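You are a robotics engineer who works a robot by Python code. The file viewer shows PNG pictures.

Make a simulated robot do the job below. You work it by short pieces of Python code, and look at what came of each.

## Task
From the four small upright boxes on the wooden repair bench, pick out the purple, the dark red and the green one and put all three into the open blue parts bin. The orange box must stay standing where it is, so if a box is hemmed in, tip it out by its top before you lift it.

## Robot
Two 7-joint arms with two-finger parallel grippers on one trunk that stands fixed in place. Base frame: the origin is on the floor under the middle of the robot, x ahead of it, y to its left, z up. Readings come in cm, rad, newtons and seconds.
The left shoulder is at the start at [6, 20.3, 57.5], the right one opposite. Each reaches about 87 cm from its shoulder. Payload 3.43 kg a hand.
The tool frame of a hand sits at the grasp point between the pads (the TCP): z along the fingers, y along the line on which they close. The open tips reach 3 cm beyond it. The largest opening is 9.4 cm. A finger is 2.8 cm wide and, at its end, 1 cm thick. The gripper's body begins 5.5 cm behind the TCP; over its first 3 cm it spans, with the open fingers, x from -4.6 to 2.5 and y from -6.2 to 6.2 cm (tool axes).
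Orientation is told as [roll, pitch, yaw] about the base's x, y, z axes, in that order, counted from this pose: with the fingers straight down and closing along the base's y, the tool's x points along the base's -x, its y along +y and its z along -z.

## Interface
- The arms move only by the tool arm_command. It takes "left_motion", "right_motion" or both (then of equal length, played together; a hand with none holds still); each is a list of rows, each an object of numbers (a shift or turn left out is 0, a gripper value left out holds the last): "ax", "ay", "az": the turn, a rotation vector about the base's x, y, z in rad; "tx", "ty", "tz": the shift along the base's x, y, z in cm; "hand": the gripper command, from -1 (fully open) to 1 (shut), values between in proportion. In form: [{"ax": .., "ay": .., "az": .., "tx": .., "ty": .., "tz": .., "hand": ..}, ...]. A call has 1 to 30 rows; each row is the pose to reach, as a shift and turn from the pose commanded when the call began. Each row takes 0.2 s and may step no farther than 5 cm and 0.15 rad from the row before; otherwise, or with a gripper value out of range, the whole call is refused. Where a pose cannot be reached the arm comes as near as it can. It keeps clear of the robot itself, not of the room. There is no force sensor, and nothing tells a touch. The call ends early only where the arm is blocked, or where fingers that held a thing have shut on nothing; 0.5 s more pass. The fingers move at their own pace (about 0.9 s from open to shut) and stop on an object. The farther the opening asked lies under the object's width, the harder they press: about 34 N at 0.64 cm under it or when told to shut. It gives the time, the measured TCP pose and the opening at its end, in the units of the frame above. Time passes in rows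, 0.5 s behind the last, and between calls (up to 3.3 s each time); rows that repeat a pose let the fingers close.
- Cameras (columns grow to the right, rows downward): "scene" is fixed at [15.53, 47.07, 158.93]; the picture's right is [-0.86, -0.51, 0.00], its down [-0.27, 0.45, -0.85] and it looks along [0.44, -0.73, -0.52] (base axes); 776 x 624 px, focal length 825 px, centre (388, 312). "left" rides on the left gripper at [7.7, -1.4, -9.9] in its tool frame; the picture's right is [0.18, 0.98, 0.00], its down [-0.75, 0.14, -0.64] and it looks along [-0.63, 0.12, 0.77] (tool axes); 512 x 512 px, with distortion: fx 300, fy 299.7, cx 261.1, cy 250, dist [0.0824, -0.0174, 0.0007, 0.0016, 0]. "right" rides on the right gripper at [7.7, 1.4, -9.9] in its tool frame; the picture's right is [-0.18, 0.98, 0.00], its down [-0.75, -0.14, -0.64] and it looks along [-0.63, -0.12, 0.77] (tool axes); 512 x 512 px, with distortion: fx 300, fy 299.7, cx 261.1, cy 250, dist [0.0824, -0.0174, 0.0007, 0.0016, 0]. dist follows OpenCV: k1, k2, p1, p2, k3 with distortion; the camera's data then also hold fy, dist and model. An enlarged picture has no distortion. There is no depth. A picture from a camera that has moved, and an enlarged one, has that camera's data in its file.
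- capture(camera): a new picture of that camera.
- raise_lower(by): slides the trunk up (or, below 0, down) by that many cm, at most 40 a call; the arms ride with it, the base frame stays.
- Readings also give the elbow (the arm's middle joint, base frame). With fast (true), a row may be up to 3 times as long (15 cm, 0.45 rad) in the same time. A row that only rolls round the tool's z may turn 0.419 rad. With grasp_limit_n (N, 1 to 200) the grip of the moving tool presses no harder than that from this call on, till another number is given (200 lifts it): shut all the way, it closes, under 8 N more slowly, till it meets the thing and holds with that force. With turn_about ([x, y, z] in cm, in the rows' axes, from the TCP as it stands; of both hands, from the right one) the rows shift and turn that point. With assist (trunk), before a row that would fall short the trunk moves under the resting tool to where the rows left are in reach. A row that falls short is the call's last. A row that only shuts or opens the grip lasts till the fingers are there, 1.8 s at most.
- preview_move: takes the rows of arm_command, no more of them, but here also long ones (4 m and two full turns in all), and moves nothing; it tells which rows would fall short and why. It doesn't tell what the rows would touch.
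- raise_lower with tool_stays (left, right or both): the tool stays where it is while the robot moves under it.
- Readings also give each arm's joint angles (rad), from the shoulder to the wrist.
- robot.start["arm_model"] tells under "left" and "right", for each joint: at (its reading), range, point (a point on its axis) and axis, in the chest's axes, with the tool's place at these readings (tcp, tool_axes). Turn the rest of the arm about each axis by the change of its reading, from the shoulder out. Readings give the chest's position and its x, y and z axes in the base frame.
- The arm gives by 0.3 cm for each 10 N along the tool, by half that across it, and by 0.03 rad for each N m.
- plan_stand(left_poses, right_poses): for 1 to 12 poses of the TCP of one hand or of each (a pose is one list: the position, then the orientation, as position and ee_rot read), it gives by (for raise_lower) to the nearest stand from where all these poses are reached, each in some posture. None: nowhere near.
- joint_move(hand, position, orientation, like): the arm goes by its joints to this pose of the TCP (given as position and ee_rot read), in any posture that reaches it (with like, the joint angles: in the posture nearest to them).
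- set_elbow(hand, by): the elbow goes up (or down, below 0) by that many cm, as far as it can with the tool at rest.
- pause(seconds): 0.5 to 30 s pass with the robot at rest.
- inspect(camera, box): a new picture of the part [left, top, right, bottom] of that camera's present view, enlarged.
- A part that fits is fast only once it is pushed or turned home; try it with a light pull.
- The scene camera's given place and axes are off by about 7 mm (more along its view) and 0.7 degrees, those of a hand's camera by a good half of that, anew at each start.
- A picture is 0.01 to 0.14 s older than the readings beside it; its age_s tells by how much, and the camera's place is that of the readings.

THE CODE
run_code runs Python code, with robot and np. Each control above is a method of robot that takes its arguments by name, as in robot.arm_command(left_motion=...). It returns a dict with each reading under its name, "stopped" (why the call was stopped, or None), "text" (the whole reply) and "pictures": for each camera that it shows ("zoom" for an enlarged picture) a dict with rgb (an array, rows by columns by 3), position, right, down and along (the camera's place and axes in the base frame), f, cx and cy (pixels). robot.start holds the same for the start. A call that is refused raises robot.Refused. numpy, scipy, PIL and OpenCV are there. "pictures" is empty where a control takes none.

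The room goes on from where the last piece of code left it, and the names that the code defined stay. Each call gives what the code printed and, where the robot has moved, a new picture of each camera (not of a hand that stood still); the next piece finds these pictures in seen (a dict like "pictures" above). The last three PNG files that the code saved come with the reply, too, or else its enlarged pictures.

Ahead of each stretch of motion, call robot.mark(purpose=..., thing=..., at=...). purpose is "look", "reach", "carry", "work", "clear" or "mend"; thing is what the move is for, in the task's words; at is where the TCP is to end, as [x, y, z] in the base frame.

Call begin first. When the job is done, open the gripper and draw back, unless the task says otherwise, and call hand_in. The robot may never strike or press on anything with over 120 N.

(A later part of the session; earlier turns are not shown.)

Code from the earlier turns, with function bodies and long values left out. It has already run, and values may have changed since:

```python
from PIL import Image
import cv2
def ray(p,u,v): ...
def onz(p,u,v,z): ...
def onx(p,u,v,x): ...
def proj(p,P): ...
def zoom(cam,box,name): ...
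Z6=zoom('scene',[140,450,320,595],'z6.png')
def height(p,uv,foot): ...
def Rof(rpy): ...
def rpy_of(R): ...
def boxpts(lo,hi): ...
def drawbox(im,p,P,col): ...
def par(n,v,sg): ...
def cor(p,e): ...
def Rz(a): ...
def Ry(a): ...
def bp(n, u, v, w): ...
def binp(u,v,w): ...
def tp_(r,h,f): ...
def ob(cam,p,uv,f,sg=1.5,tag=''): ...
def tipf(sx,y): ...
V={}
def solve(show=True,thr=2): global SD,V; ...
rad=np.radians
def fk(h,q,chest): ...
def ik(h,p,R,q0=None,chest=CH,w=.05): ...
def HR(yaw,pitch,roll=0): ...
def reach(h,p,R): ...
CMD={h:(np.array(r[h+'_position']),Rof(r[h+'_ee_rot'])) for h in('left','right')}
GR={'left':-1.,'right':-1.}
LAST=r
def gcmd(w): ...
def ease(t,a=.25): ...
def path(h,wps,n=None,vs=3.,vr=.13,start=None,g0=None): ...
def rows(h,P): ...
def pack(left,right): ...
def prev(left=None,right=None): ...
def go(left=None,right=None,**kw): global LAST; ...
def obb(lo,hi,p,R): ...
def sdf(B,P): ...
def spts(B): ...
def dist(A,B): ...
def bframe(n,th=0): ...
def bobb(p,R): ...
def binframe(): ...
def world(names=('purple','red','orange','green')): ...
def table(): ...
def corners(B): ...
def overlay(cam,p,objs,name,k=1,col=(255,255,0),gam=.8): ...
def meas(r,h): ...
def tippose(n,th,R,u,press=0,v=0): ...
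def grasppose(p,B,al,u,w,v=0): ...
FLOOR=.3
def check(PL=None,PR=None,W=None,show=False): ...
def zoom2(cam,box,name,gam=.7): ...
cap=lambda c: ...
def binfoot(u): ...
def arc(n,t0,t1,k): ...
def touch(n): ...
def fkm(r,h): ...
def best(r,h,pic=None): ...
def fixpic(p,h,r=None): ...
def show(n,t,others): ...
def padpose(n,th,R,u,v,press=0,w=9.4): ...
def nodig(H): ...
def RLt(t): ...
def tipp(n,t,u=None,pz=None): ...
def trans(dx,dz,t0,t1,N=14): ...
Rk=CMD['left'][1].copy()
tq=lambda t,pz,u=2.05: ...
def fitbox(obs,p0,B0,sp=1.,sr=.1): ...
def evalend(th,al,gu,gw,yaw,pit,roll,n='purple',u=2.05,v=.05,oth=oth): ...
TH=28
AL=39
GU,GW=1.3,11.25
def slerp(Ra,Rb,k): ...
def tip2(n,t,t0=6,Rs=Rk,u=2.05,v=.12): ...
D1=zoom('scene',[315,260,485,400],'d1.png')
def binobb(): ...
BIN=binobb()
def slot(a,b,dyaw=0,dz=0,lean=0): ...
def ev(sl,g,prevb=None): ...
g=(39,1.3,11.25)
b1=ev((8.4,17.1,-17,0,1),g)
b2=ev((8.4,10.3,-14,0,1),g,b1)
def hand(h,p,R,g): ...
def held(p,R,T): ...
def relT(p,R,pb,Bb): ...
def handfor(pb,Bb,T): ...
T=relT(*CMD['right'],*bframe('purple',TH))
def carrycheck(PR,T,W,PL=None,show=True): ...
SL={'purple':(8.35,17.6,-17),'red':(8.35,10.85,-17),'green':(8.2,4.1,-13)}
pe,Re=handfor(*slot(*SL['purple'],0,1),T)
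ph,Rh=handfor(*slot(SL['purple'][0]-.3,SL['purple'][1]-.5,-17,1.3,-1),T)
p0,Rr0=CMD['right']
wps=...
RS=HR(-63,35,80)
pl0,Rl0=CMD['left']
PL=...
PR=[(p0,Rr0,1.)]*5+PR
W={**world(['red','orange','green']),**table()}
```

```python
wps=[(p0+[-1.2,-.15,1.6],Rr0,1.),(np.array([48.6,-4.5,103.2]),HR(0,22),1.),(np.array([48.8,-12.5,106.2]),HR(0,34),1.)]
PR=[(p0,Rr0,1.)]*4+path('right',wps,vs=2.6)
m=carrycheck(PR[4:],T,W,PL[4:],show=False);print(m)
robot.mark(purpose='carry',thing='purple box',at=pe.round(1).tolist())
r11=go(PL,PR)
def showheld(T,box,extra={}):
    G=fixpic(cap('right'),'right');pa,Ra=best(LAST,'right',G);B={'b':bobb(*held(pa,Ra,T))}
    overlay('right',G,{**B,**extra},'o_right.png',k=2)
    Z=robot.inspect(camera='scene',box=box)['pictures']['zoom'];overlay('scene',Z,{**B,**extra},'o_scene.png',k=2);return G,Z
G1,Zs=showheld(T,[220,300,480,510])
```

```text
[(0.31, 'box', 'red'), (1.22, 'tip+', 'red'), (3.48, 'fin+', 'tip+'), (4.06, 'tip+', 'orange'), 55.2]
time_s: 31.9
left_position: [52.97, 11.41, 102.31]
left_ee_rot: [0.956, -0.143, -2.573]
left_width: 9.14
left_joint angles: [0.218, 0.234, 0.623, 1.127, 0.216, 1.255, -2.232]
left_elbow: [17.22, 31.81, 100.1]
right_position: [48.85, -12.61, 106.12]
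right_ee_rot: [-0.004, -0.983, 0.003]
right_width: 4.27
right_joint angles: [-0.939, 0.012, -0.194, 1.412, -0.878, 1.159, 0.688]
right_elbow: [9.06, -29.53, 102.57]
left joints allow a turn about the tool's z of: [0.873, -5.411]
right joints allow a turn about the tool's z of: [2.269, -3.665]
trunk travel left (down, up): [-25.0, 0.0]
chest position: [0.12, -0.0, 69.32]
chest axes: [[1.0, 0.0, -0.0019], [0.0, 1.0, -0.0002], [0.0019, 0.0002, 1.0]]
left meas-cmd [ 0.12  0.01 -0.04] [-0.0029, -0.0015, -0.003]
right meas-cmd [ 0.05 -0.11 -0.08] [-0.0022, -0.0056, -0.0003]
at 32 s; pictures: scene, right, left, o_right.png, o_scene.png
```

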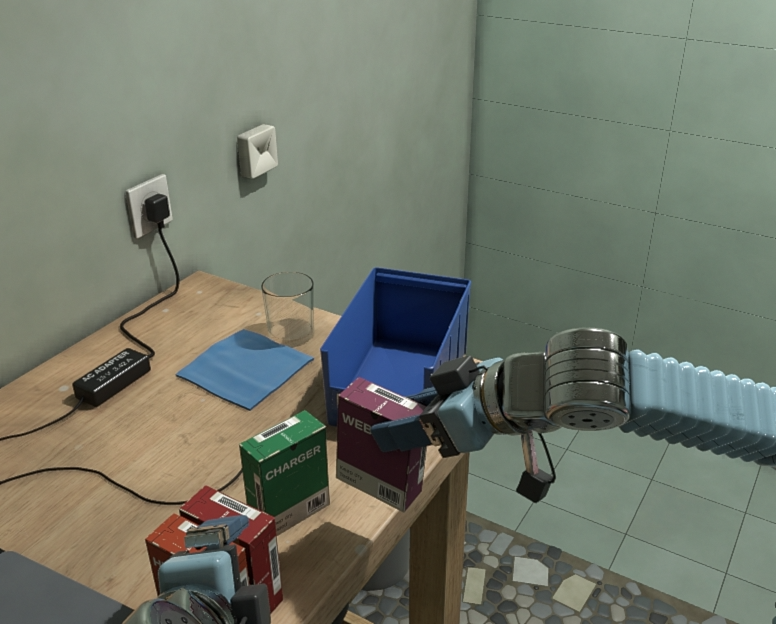

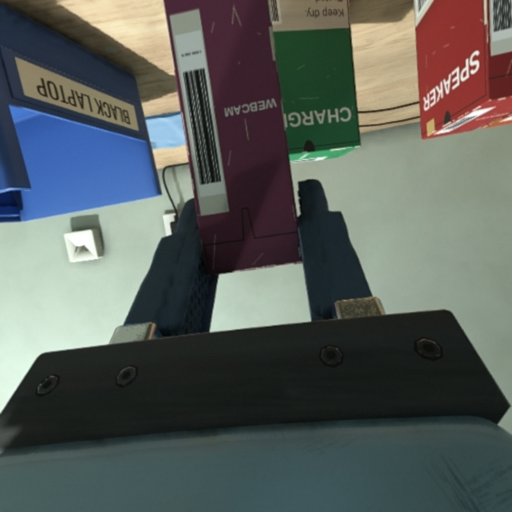

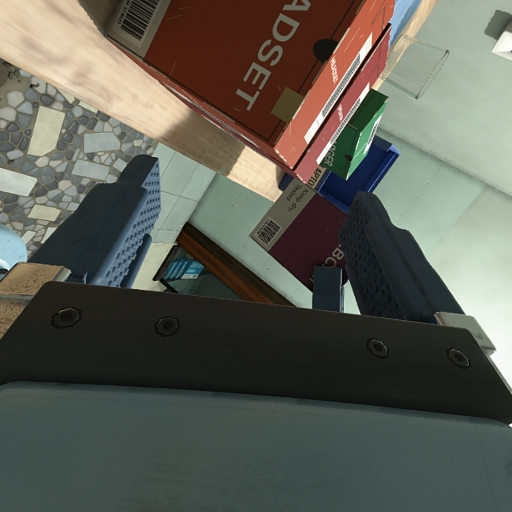

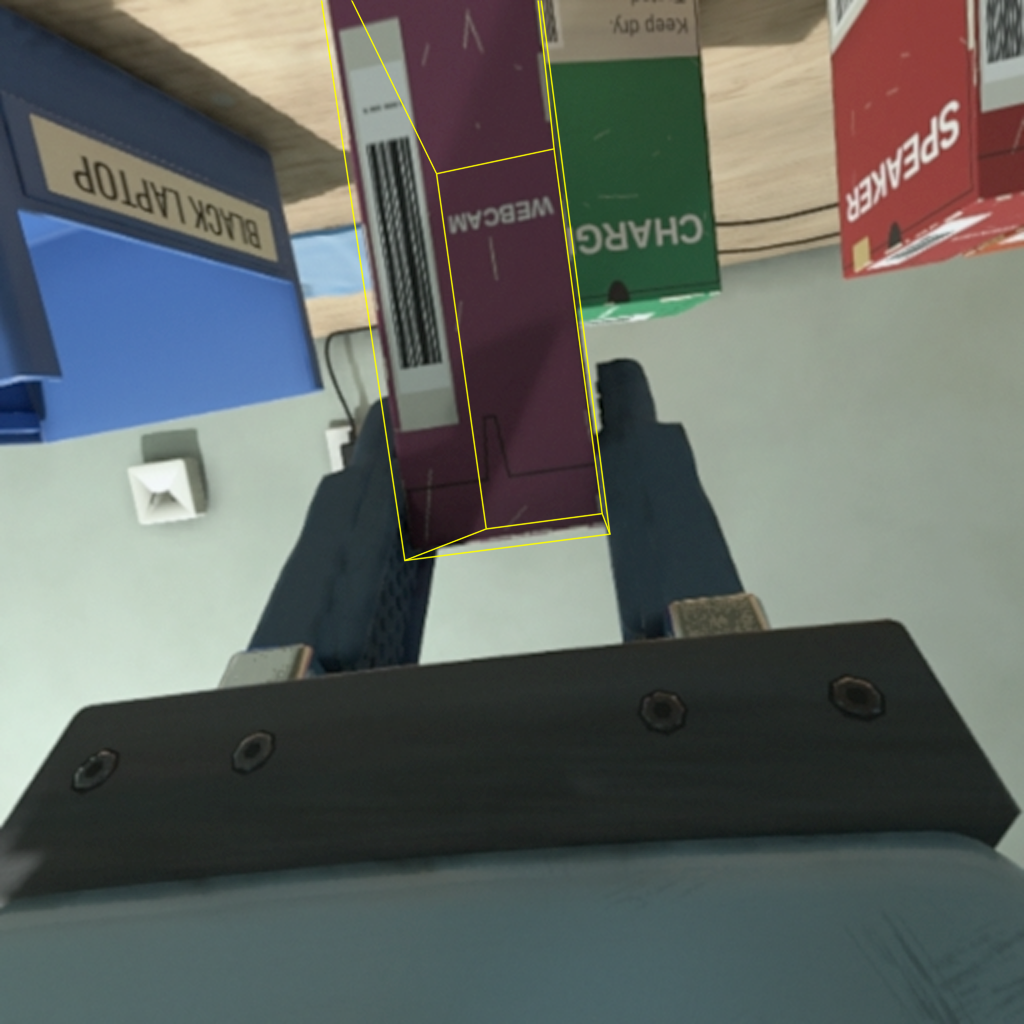

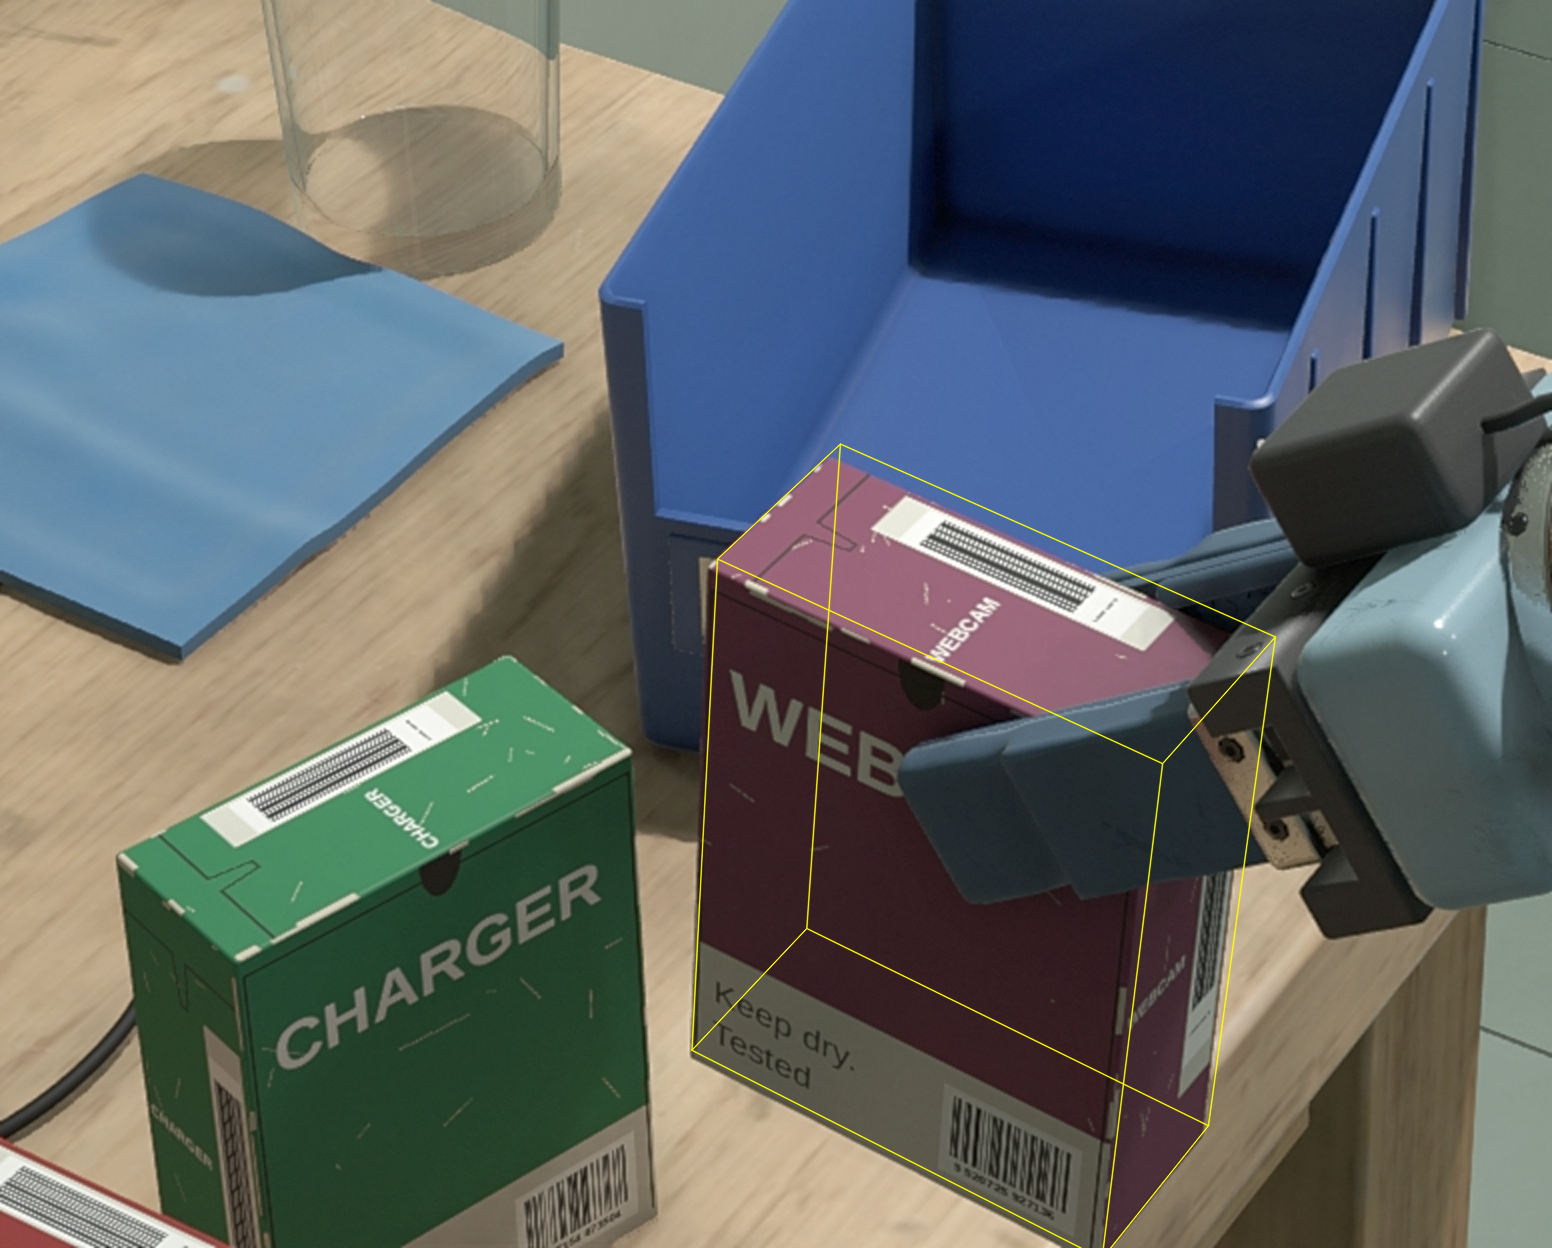

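```python
T=(T[0]+T[1]@[0,0,-.15],T[1])
pe,Re=handfor(*slot(*SL['purple'],0,.7),T);ph,Rh=handfor(*slot(SL['purple'][0]-.3,SL['purple'][1]-.5,-17,1.3,-1),T)
wps=[(np.array([50.6,-17,107.1]),HR(2,35),1.),(np.array([55.8,-22.2,107.8]),HR(3,36),1.),(np.array([59.1,-30.5,107.8]),HR(2,36),1.),(np.array([61.2,-36.3,104.8]),HR(0,37),1.),(ph,Rh,1.)]
PR=path('right',wps,vs=2.8)
m=carrycheck(PR,T,W);print(m)
pv=robot.preview_move(**pack(None,PR+[(pe,Re,1.)]))['text'];print(pv)
if m[0][0]>1.1 and m[1][0]>.9 and 'every row is in reach' in pv:
    r12=go(None,PR)
    G1,Zs=showheld(T,[300,220,560,430],{k:BIN[k] for k in('near',)})
```

```text
0 [ 48.93 -13.01 106.31] (2.72, 'box', 'green') (10.08, 'tip-', 'green') (16.03, 'tip+', 'tip+') (4.1, 'tip-', 'orange') 55.3
1 [ 49.41 -14.52 106.63] (2.32, 'box', 'green') (9.7, 'tip+', 'green') (17.4, 'tip+', 'tip+') (4.1, 'tip-', 'orange') 55.8
2 [ 50.48 -16.79 107.07] (2.04, 'box', 'green') (9.11, 'tip+', 'green') (19.52, 'tip+', 'tip+') (4.1, 'tip-', 'orange') 56.7
3 [ 52.21 -18.8  107.42] (3.21, 'box', 'green') (7.57, 'tip-', 'post0') (21.32, 'fin+', 'tip+') (4.1, 'tip-', 'orange') 57.9
4 [ 54.28 -20.51 107.7 ] (4.19, 'box', 'green') (6.14, 'tip-', 'post0') (22.9, 'fin+', 'tip+') (4.1, 'tip-', 'orange') 59.4
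5 [ 56.   -22.55 107.8 ] (2.56, 'box', 'lip') (5.28, 'tip-', 'post0') (24.93, 'fin+', 'tip+') (4.1, 'tip-', 'orange') 60.5
6 [ 57.15 -24.98 107.8 ] (1.08, 'box', 'post0') (5.19, 'tip-', 'post0') (27.11, 'body', 'tip+') (4.1, 'tip-', 'orange') 61.3
7 [ 58.06 -27.51 107.8 ] (1.01, 'box', 'post0') (5.73, 'tip-', 'post0') (29.45, 'body', 'tip+') (4.1, 'tip-', 'orange') 62.1
8 [ 58.94 -30.06 107.8 ] (1.44, 'box', 'lip') (5.91, 'tip-', 'near') (31.84, 'body', 'tip+') (4.1, 'tip-', 'orange') 63.0
9 [ 59.83 -32.5  107.25] (2.02, 'box', 'near') (5.59, 'tip-', 'near') (34.09, 'body', 'tip+') (4.1, 'tip-', 'orange') 63.5
10 [ 60.61 -34.67 105.86] (1.93, 'box', 'far') (4.52, 'fin-', 'near') (36.06, 'body', 'tip+') (4.1, 'tip-', 'orange') 63.5
11 [ 61.4  -36.84 104.5 ] (1.8, 'box', 'far') (3.52, 'fin-', 'near') (38.11, 'body', 'tip+') (4.1, 'tip-', 'orange') 63.5
12 [ 62.23 -39.07 103.23] (1.63, 'box', 'far') (2.65, 'fin-', 'near') (40.23, 'body', 'tip+') (4.1, 'tip-', 'orange') 63.8
13 [ 63.02 -41.15 101.98] (1.45, 'box', 'far') (1.8, 'fin-', 'near') (42.19, 'body', 'tip+') (4.1, 'tip-', 'orange') 64.1
14 [ 63.52 -42.46 101.17] (1.34, 'box', 'far') (1.27, 'fin-', 'near') (43.4, 'body', 'tip+') (4.1, 'tip-', 'orange') 64.3
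15 [ 63.69 -42.89 100.89] (1.3, 'box', 'far') (1.08, 'fin-', 'near') (43.8, 'body', 'tip+') (4.1, 'tip-', 'orange') 64.4
[(1.01, 'box', 'post0'), (1.08, 'fin-', 'near'), (16.03, 'tip+', 'tip+'), (4.1, 'tip-', 'orange'), 64.4]
every row is in reach
at 32 s; pictures: scene
```

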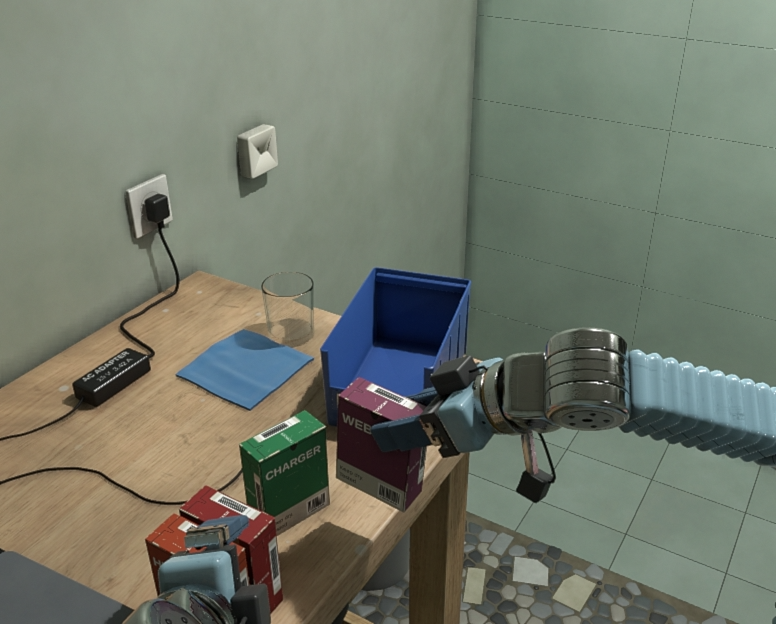

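```python
wps=[(np.array([50.8,-17,107.1]),HR(2,35),1.),(np.array([56.5,-22.2,107.8]),HR(5,36),1.),(np.array([59.4,-30.5,107.8]),HR(3,36),1.),(np.array([61.2,-36.3,104.8]),HR(0,37),1.),(ph,Rh,1.)]
PR=path('right',wps,vs=2.8)
m=carrycheck(PR,T,W,show=False);print(m)
pv=robot.preview_move(**pack(None,PR+[(pe,Re,1.)]))['text'];print(pv)
if m[0][0]>1.1 and m[1][0]>.9 and 'every row is in reach' in pv:
    r12=go(None,PR)
    G1,Zs=showheld(T,[300,220,560,430],{k:BIN[k] for k in('near',)})
```

```text
[(1.3, 'box', 'far'), (1.08, 'fin-', 'near'), (16.02, 'tip+', 'tip+'), (4.1, 'tip-', 'orange'), 64.4]
every row is in reach
time_s: 36.2
left_position: [52.98, 11.36, 102.31]
left_ee_rot: [0.956, -0.143, -2.573]
left_width: 9.14
left_joint angles: [0.22, 0.232, 0.623, 1.131, 0.218, 1.255, -2.234]
left_elbow: [17.15, 31.9, 100.29]
right_position: [63.76, -42.87, 100.89]
right_ee_rot: [-0.009, -0.912, -0.034]
right_width: 4.27
right_joint angles: [-0.106, 0.377, -0.454, 0.724, 0.122, 1.098, -0.367]
right_elbow: [21.67, -30.73, 98.36]
right joints allow a turn about the tool's z of: [3.491, -2.793]
trunk travel left (down, up): [-25.0, 0.0]
chest position: [0.16, -0.03, 69.35]
chest axes: [[1.0, 0.0, -0.0025], [0.0, 1.0, 0.0004], [0.0025, -0.0004, 1.0]]
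left meas-cmd [ 0.13 -0.04 -0.04] [-0.0029, -0.0015, -0.003]
right meas-cmd [ 0.07  0.02 -0.  ] [-0.0057, -0.0042, -0.0013]
at 36 s; pictures: scene, right, o_right.png, o_scene.png
```

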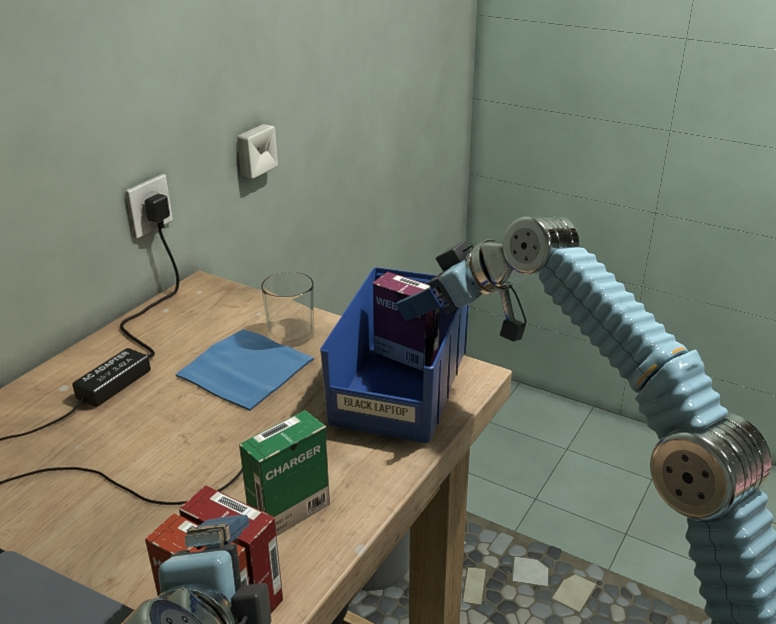

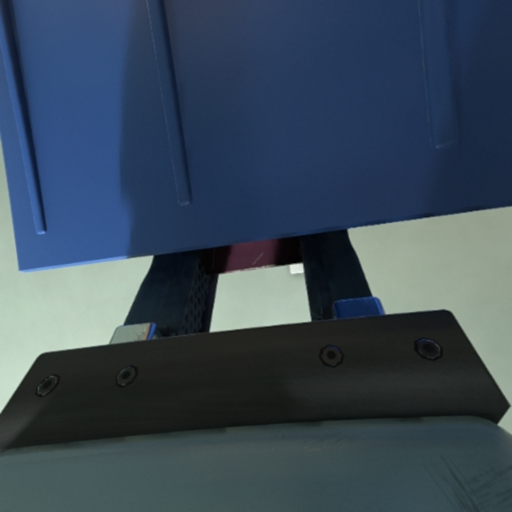

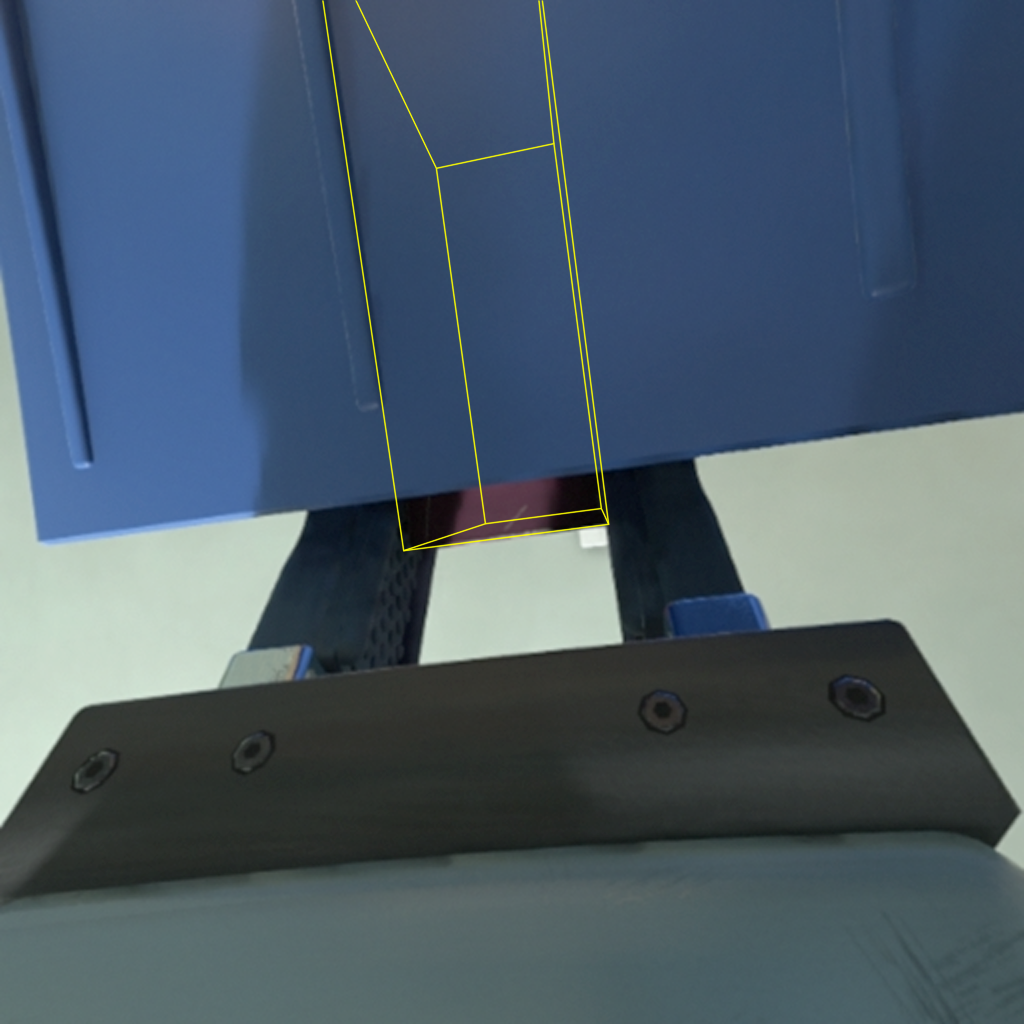

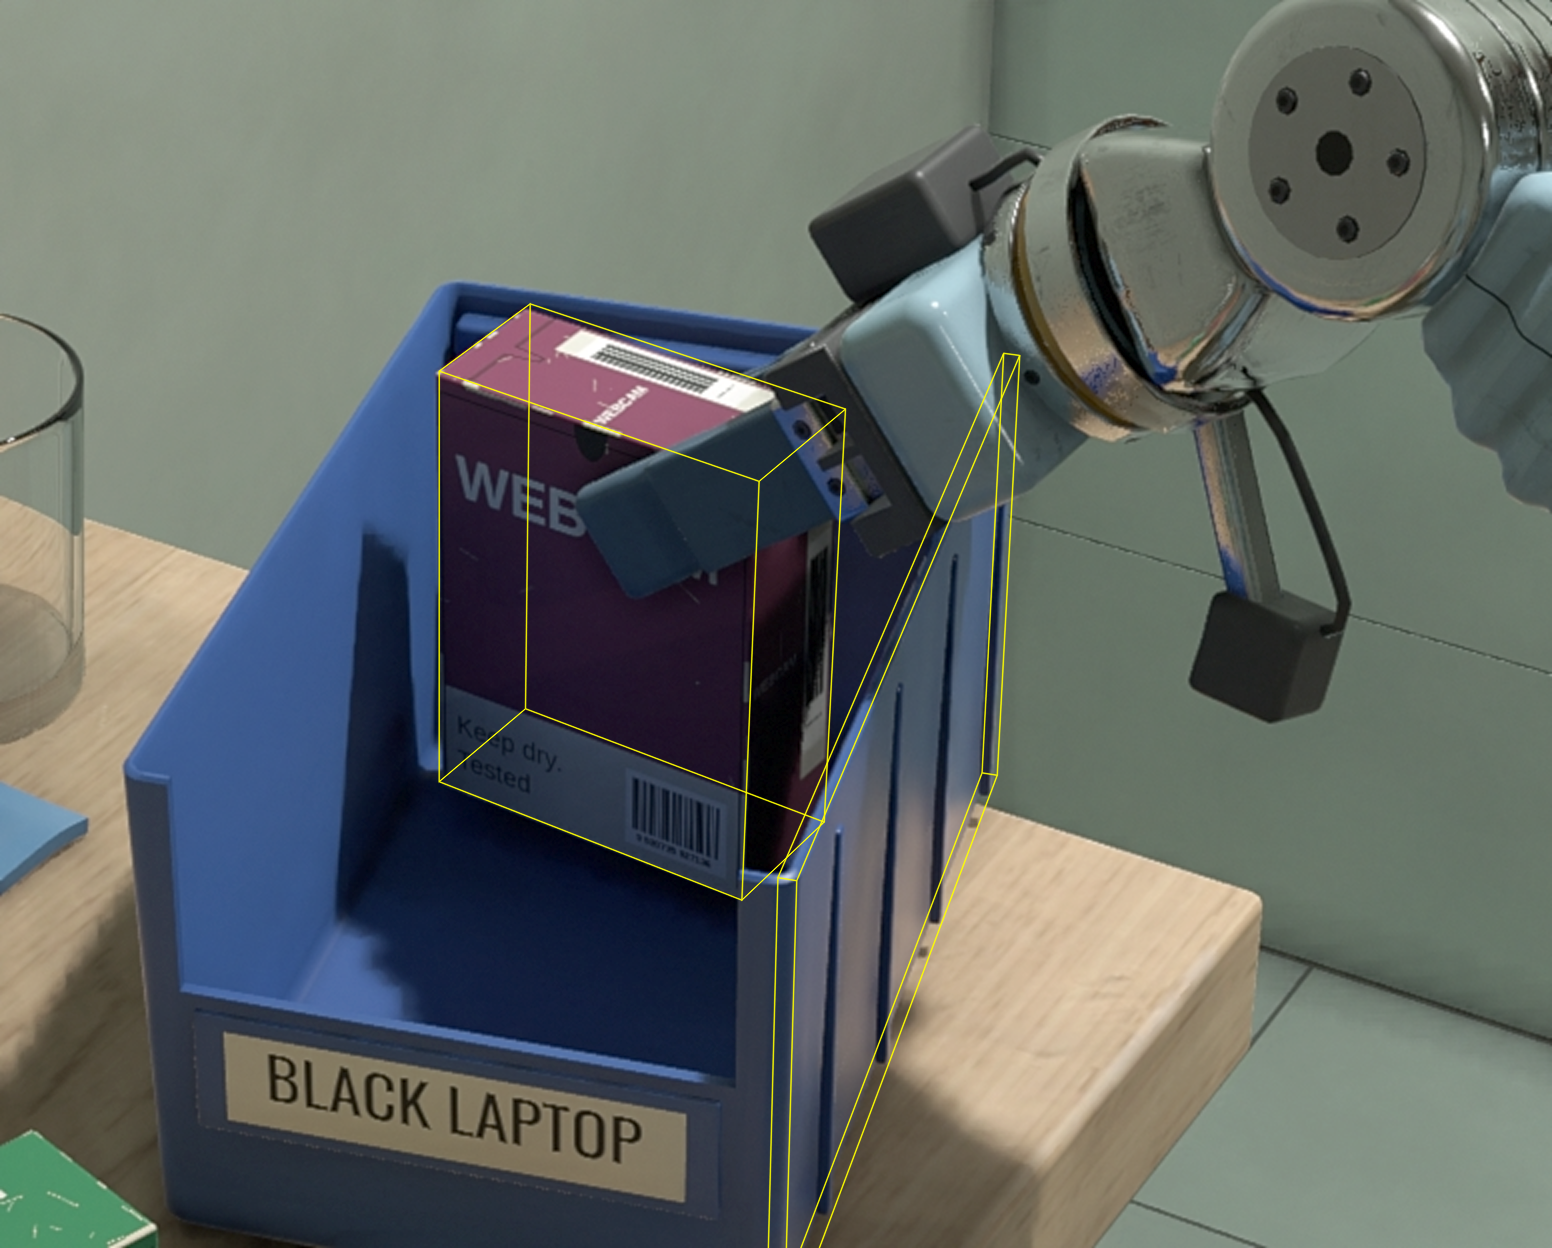

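```python
pb_,Bb_=binframe();Gq=cor(G1,V['right']);rim=[]
for uv in[(20,272),(256,240),(511,206)]:
    o,d=ray(Gq,*uv);o=Bb_.T@(o-pb_);d=Bb_.T@d;rim.append(o-d*o[0]/d[0])
print(rim,V['bdim'])
PR=path('right',[(pe+[-.1,0.05,.45],Re,1.),(pe,Re,1.)],vs=.6)
m=carrycheck(PR,T,BIN,show=False);print(m)
if max(abs(x[2]-V['bdim'][2]) for x in rim)<.3 and rim[0][1]<-22.5:
    r13=go(None,PR)
    robot.mark(purpose='clear',thing='purple box',at=(pe-7*Re[:,2]).round(1).tolist())
    r14=go(None,[(pe,Re,gcmd(5.0))])
    G1,Zs=showheld(T,[300,220,560,430])
```

```text
[array([  0.  , -22.83,  12.45]), array([  0.  , -13.67,  12.46]), array([ 0.  , -8.91, 12.48])] [14.74 23.13 12.41]
[(0.86, 'box', 'far'), (0.71, 'car-', 'near'), (43.85, 'body', 'tip+'), (33.82, 'tip+', 'post1'), 65.1]
time_s: 38.1
left_position: [52.95, 11.37, 102.32]
left_ee_rot: [0.956, -0.143, -2.573]
left_width: 9.14
left_joint angles: [0.22, 0.232, 0.623, 1.131, 0.218, 1.255, -2.234]
left_elbow: [17.15, 31.9, 100.29]
right_position: [64.44, -43.28, 99.84]
right_ee_rot: [0.002, -0.886, -0.044]
right_width: 4.27
right_joint angles: [-0.068, 0.417, -0.447, 0.675, 0.147, 1.127, -0.374]
right_elbow: [22.93, -31.11, 97.61]
right joints allow a turn about the tool's z of: [3.491, -2.793]
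trunk travel left (down, up): [-25.0, 0.0]
chest position: [0.14, -0.03, 69.36]
chest axes: [[1.0, 0.0, -0.0021], [0.0, 1.0, 0.0002], [0.0021, -0.0002, 1.0]]
left meas-cmd [ 0.1  -0.03 -0.03] [-0.0029, -0.0015, -0.003]
right meas-cmd [-0.    0.03  0.02] [0.0009, -0.0081, -0.0026]
time_s: 38.6
left_position: [52.98, 11.37, 102.3]
left_ee_rot: [0.956, -0.143, -2.573]
left_width: 9.14
left_joint angles: [0.22, 0.232, 0.623, 1.131, 0.216, 1.255, -2.234]
left_elbow: [17.22, 31.92, 99.93]
right_position: [64.46, -43.4, 99.74]
right_ee_rot: [-0.005, -0.88, -0.036]
right_width: 4.99
right_joint angles: [-0.072, 0.417, -0.449, 0.677, 0.14, 1.131, -0.374]
right_elbow: [23.06, -30.94, 97.48]
right joints allow a turn about the tool's z of: [3.491, -2.793]
trunk travel left (down, up): [-25.0, 0.0]
chest position: [0.16, -0.03, 69.35]
chest axes: [[1.0, 0.0, -0.0024], [0.0, 1.0, 0.0004], [0.0024, -0.0004, 1.0]]
left meas-cmd [ 0.13 -0.03 -0.05] [-0.0029, -0.0015, -0.003]
right meas-cmd [ 0.02 -0.09 -0.08] [-0.0033, -0.002, -0.0]
at 39 s; pictures: scene, right, o_right.png, o_scene.png
```

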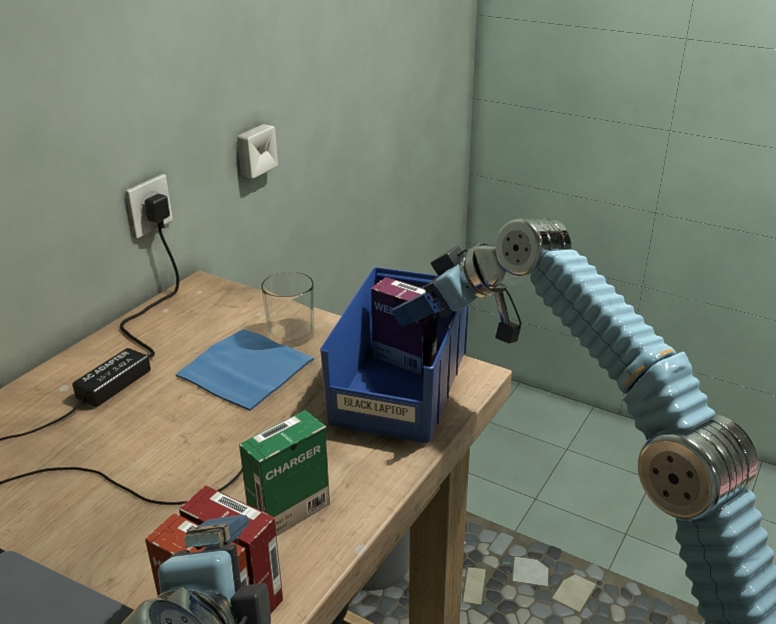

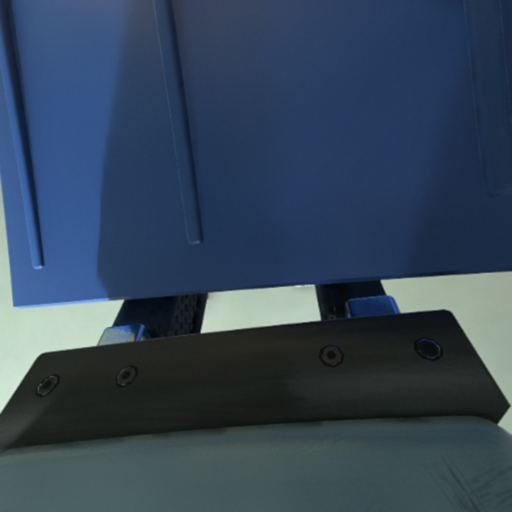

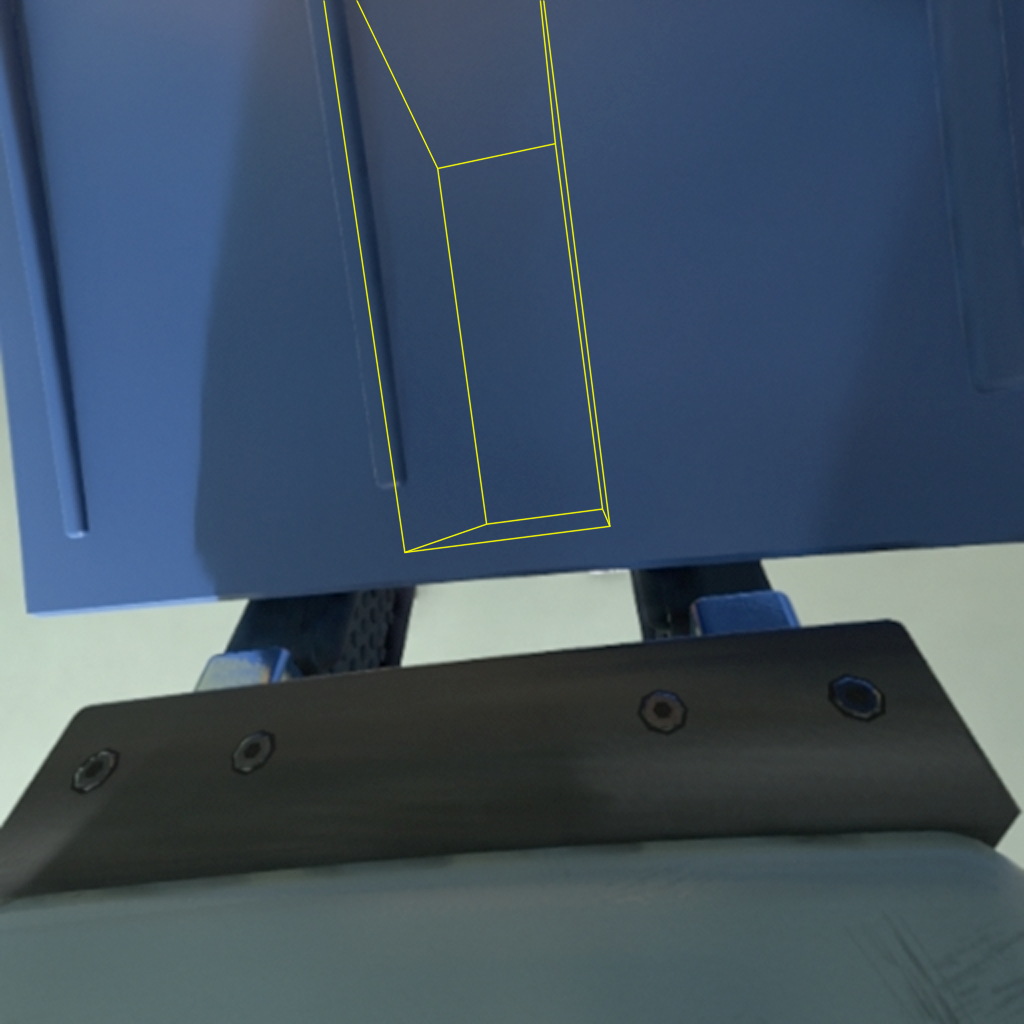

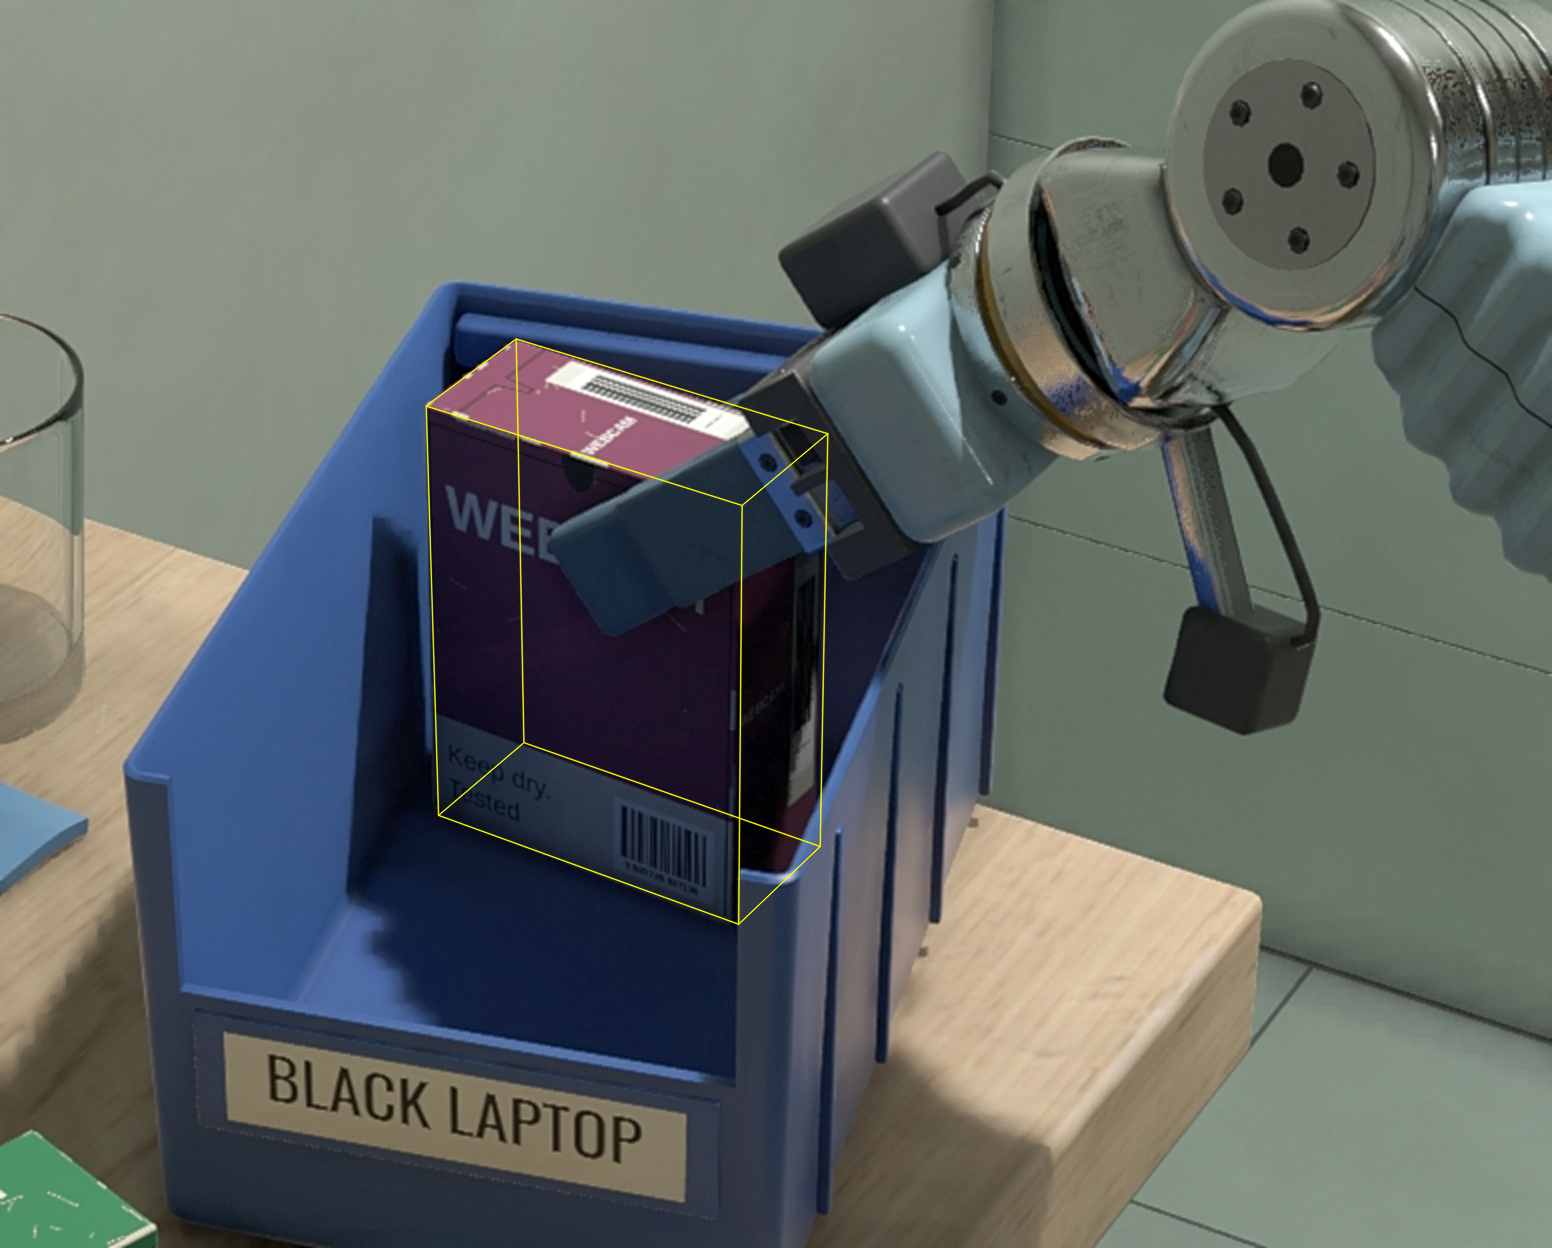

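```python
FLOOR=.36
PLACED={'purple':bobb(*slot(*SL['purple']))}
C3=zoom('scene',[140,450,320,595],'c3.png')
d=np.abs(cv2.GaussianBlur(C3['rgb'],(3,3),0).astype(int)-cv2.GaussianBlur(Z6['rgb'],(3,3),0)).clip(0,63)*4;Image.fromarray(d.astype(np.uint8)).save('diff.png')
pg,Rg=grasppose(*bframe('red',TH),AL,GU,GW);pg=pg+[0,0,-.05]
ppre=pg+[-9,0,1.2]
wps=[(pe-3*Re[:,2]+[0,0,.8],Re,gcmd(5.0)),(pe-7*Re[:,2]+[0,.1,1.2],HR(-2,36),gcmd(5.0)),(np.array([48.5,-28,104.8]),HR(0,26),gcmd(6)),(ppre,Rg,gcmd(6))]
PR=path('right',wps,vs=3.6)
t0=lambda pz,dy=0,dx=0:(padpose('red',0,Rk,2.05+dx,.12+dy,pz,w=9.2),Rk,-1.)
PLa=path('left',[t0(-1.8,.6,-.2),t0(-.25)],vs=1.4)+[t0(.25),t0(.6),t0(.8)]
PL=[(*CMD['left'],-1.)]*(len(PR)-len(PLa))+PLa
W={**world(['orange','green']),**table(),**PLACED}
m=check(PL,PR,W,show=True)
PT=[tip2('red',TH*float(e)) for e in ease(np.arange(1,19)/18,.35)]
check(PT,PR[-1:],W);print(min(dist({k:v for k,v in hand('left',*x).items() if k!='tip+'},{'r':bobb(*bframe('red'))}) for x in PLa))
prev(PL+PT[2::3],PR)
```

```text
0 ((4.1, 'tip-', 'orange'), (0.52, 'tip+', 'purple'), (44.2, 'tip+', 'body'), 59.7, 64.9)
1 ((4.1, 'tip-', 'orange'), (0.52, 'tip+', 'purple'), (44.2, 'tip+', 'body'), 59.7, 65.1)
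2 ((4.1, 'tip-', 'orange'), (1.72, 'tip-', 'purple'), (44.19, 'tip+', 'body'), 59.7, 65.1)
3 ((4.1, 'tip-', 'orange'), (2.14, 'tip-', 'near'), (43.57, 'tip+', 'body'), 59.7, 62.5)
4 ((4.1, 'tip-', 'orange'), (2.13, 'tip+', 'near'), (41.46, 'tip+', 'body'), 59.7, 59.5)
5 ((4.1, 'tip-', 'orange'), (2.51, 'tip+', 'near'), (38.74, 'tip+', 'fin+'), 59.7, 56.9)
6 ((4.1, 'tip-', 'orange'), (3.0, 'tip+', 'near'), (35.62, 'tip+', 'fin+'), 59.7, 54.6)
7 ((4.1, 'tip-', 'orange'), (3.94, 'tip+', 'post0'), (32.47, 'tip+', 'fin+'), 59.7, 52.5)
8 ((3.9, 'tip-', 'orange'), (5.07, 'tip-', 'near'), (29.09, 'tip+', 'fin+'), 59.7, 50.6)
9 ((3.34, 'tip-', 'orange'), (5.54, 'tip-', 'post0'), (25.27, 'tip+', 'tip+'), 59.7, 48.9)
10 ((2.65, 'tip-', 'orange'), (7.26, 'tip-', 'post0'), (21.18, 'tip+', 'tip+'), 59.7, 47.3)
11 ((2.25, 'tip-', 'orange'), (9.91, 'tip-', 'post0'), (17.35, 'tip+', 'tip+'), 59.5, 46.0)
12 ((1.95, 'tip-', 'orange'), (12.72, 'tip+', 'green'), (14.05, 'tip+', 'tip+'), 59.0, 45.0)
13 ((1.75, 'tip-', 'orange'), (12.91, 'tip-', 'green'), (11.6, 'tip+', 'tip+'), 58.5, 44.3)
14 ((1.67, 'tip-', 'orange'), (12.56, 'tip+', 'orange'), (9.99, 'tip+', 'tip+'), 58.0, 43.9)
15 ((1.65, 'tip-', 'orange'), (10.84, 'tip+', 'orange'), (7.33, 'block', 'tip+'), 57.8, 43.9)
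16 ((1.42, 'tip+', 'orange'), (10.0, 'tip+', 'orange'), (4.53, 'block', 'tip+'), 57.5, 44.3)
17 ((1.16, 'tip+', 'orange'), (9.93, 'tip+', 'orange'), (2.81, 'block', 'tip+'), 57.2, 44.7)
18 ((0.99, 'fin+', 'orange'), (9.93, 'tip+', 'orange'), (2.27, 'block', 'tip+'), 57.1, 44.8)
19 rows [(0.99, 'fin+', 'orange'), (0.52, 'tip+', 'purple'), (2.27, 'block', 'tip+'), 59.7, 65.1]
18 rows [(1.0, 'fin+', 'orange'), (9.93, 'tip+', 'orange'), (1.77, 'block', 'tip+'), 61.1, 44.8]
(0.59, 'fin+', 'r')
every row is in reach
at 39 s; pictures: scene, c3.png, diff.png
```

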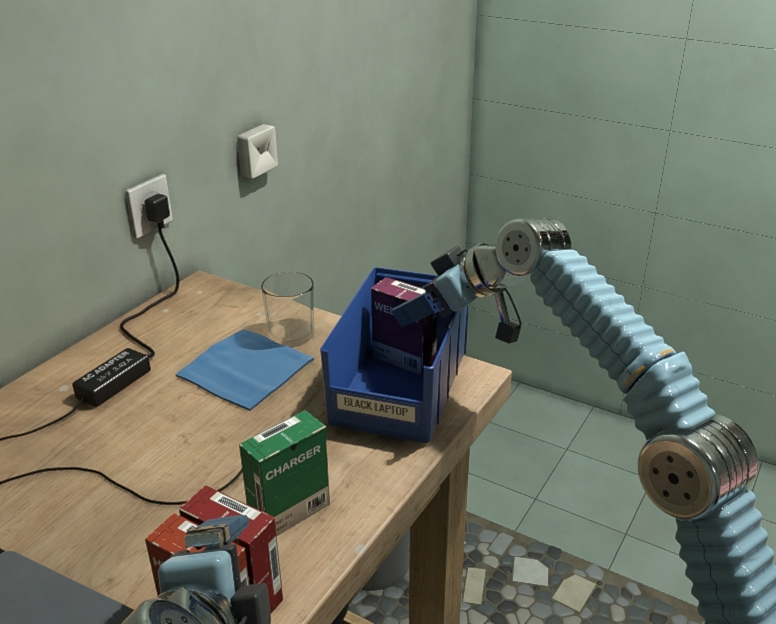

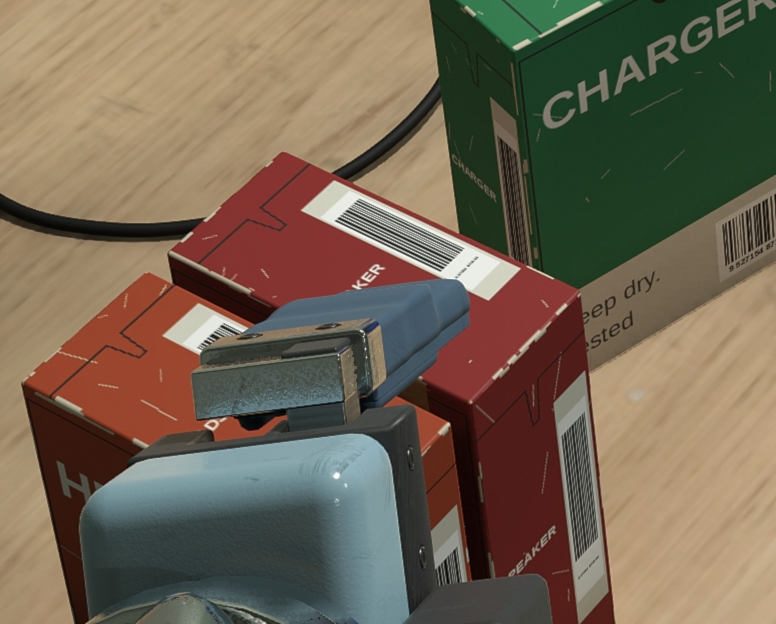

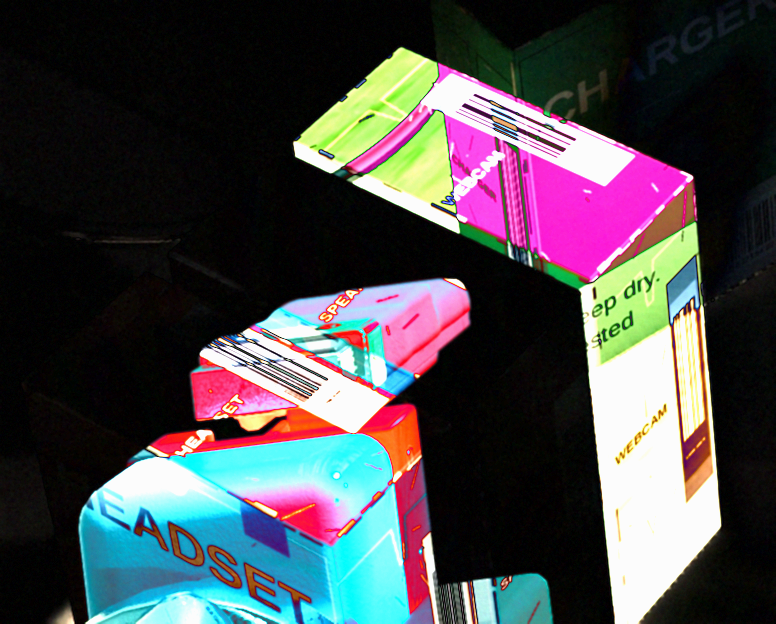

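```python
robot.mark(purpose='reach',thing='dark red box',at=PL[-1][0].round(1).tolist())
r15=go(PL,PR)
if r15['stopped'] is None and .3<r15['left_position'][2]-CMD['left'][0][2]<.9:
    robot.mark(purpose='work',thing='dark red box: tip it out by its top',at=PT[-1][0].round(1).tolist())
    r16=go(PT)
show('red',TH,['orange'])
C3=zoom('scene',[300,250,500,450],'c3.png')
```

```text
time_s: 43.8
left_position: [54.53, 6.53, 97.78]
left_ee_rot: [0.974, -0.13, -2.591]
left_width: 9.29
left_joint angles: [0.187, 0.264, 0.639, 1.29, 0.206, 1.052, -2.26]
left_elbow: [18.18, 31.37, 99.93]
right_position: [43.49, 3.15, 99.91]
right_ee_rot: [-0.003, -1.382, -0.003]
right_width: 6.12
right_joint angles: [-0.511, 0.138, 0.644, 1.874, -1.62, 1.216, 1.592]
right_elbow: [11.64, -26.5, 102.82]
left joints allow a turn about the tool's z of: [1.396, -5.411]
right joints allow a turn about the tool's z of: [1.396, -4.538]
trunk travel left (down, up): [-25.0, 0.0]
chest position: [0.08, 0.01, 69.3]
chest axes: [[1.0, 0.0, -0.0012], [0.0, 1.0, -0.0003], [0.0012, 0.0003, 1.0]]
left meas-cmd [ 0.05 -0.01  0.34] [-0.0189, -0.0189, -0.0062]
right meas-cmd [0.11 0.17 0.15] [-0.0006, -0.0032, -0.0041]
time_s: 47.8
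left_position: [50.8, 8.12, 98.19]
left_ee_rot: [0.859, -0.096, -3.022]
left_width: 9.28
left_joint angles: [0.175, 0.405, 0.705, 1.033, 0.185, 1.529, -2.513]
left_elbow: [22.18, 31.47, 97.62]
right_position: [43.46, 3.17, 99.94]
right_ee_rot: [-0.005, -1.382, -0.004]
right_width: 6.12
right_joint angles: [-0.511, 0.138, 0.644, 1.873, -1.62, 1.216, 1.592]
right_elbow: [11.64, -26.5, 102.82]
left joints allow a turn about the tool's z of: [0.524, -5.76]
trunk travel left (down, up): [-25.0, 0.0]
chest position: [0.03, 0.11, 69.32]
chest axes: [[1.0, 0.0, -0.0009], [0.0, 1.0, -0.0006], [0.0009, 0.0006, 1.0]]
left meas-cmd [-0.06 -0.03  0.46] [-0.0248, -0.0108, -0.0065]
right meas-cmd [0.08 0.19 0.18] [-0.001, -0.0032, -0.0071]
at 48 s; pictures: scene, right, left, o_left.png, o_right.png, c3.png
```

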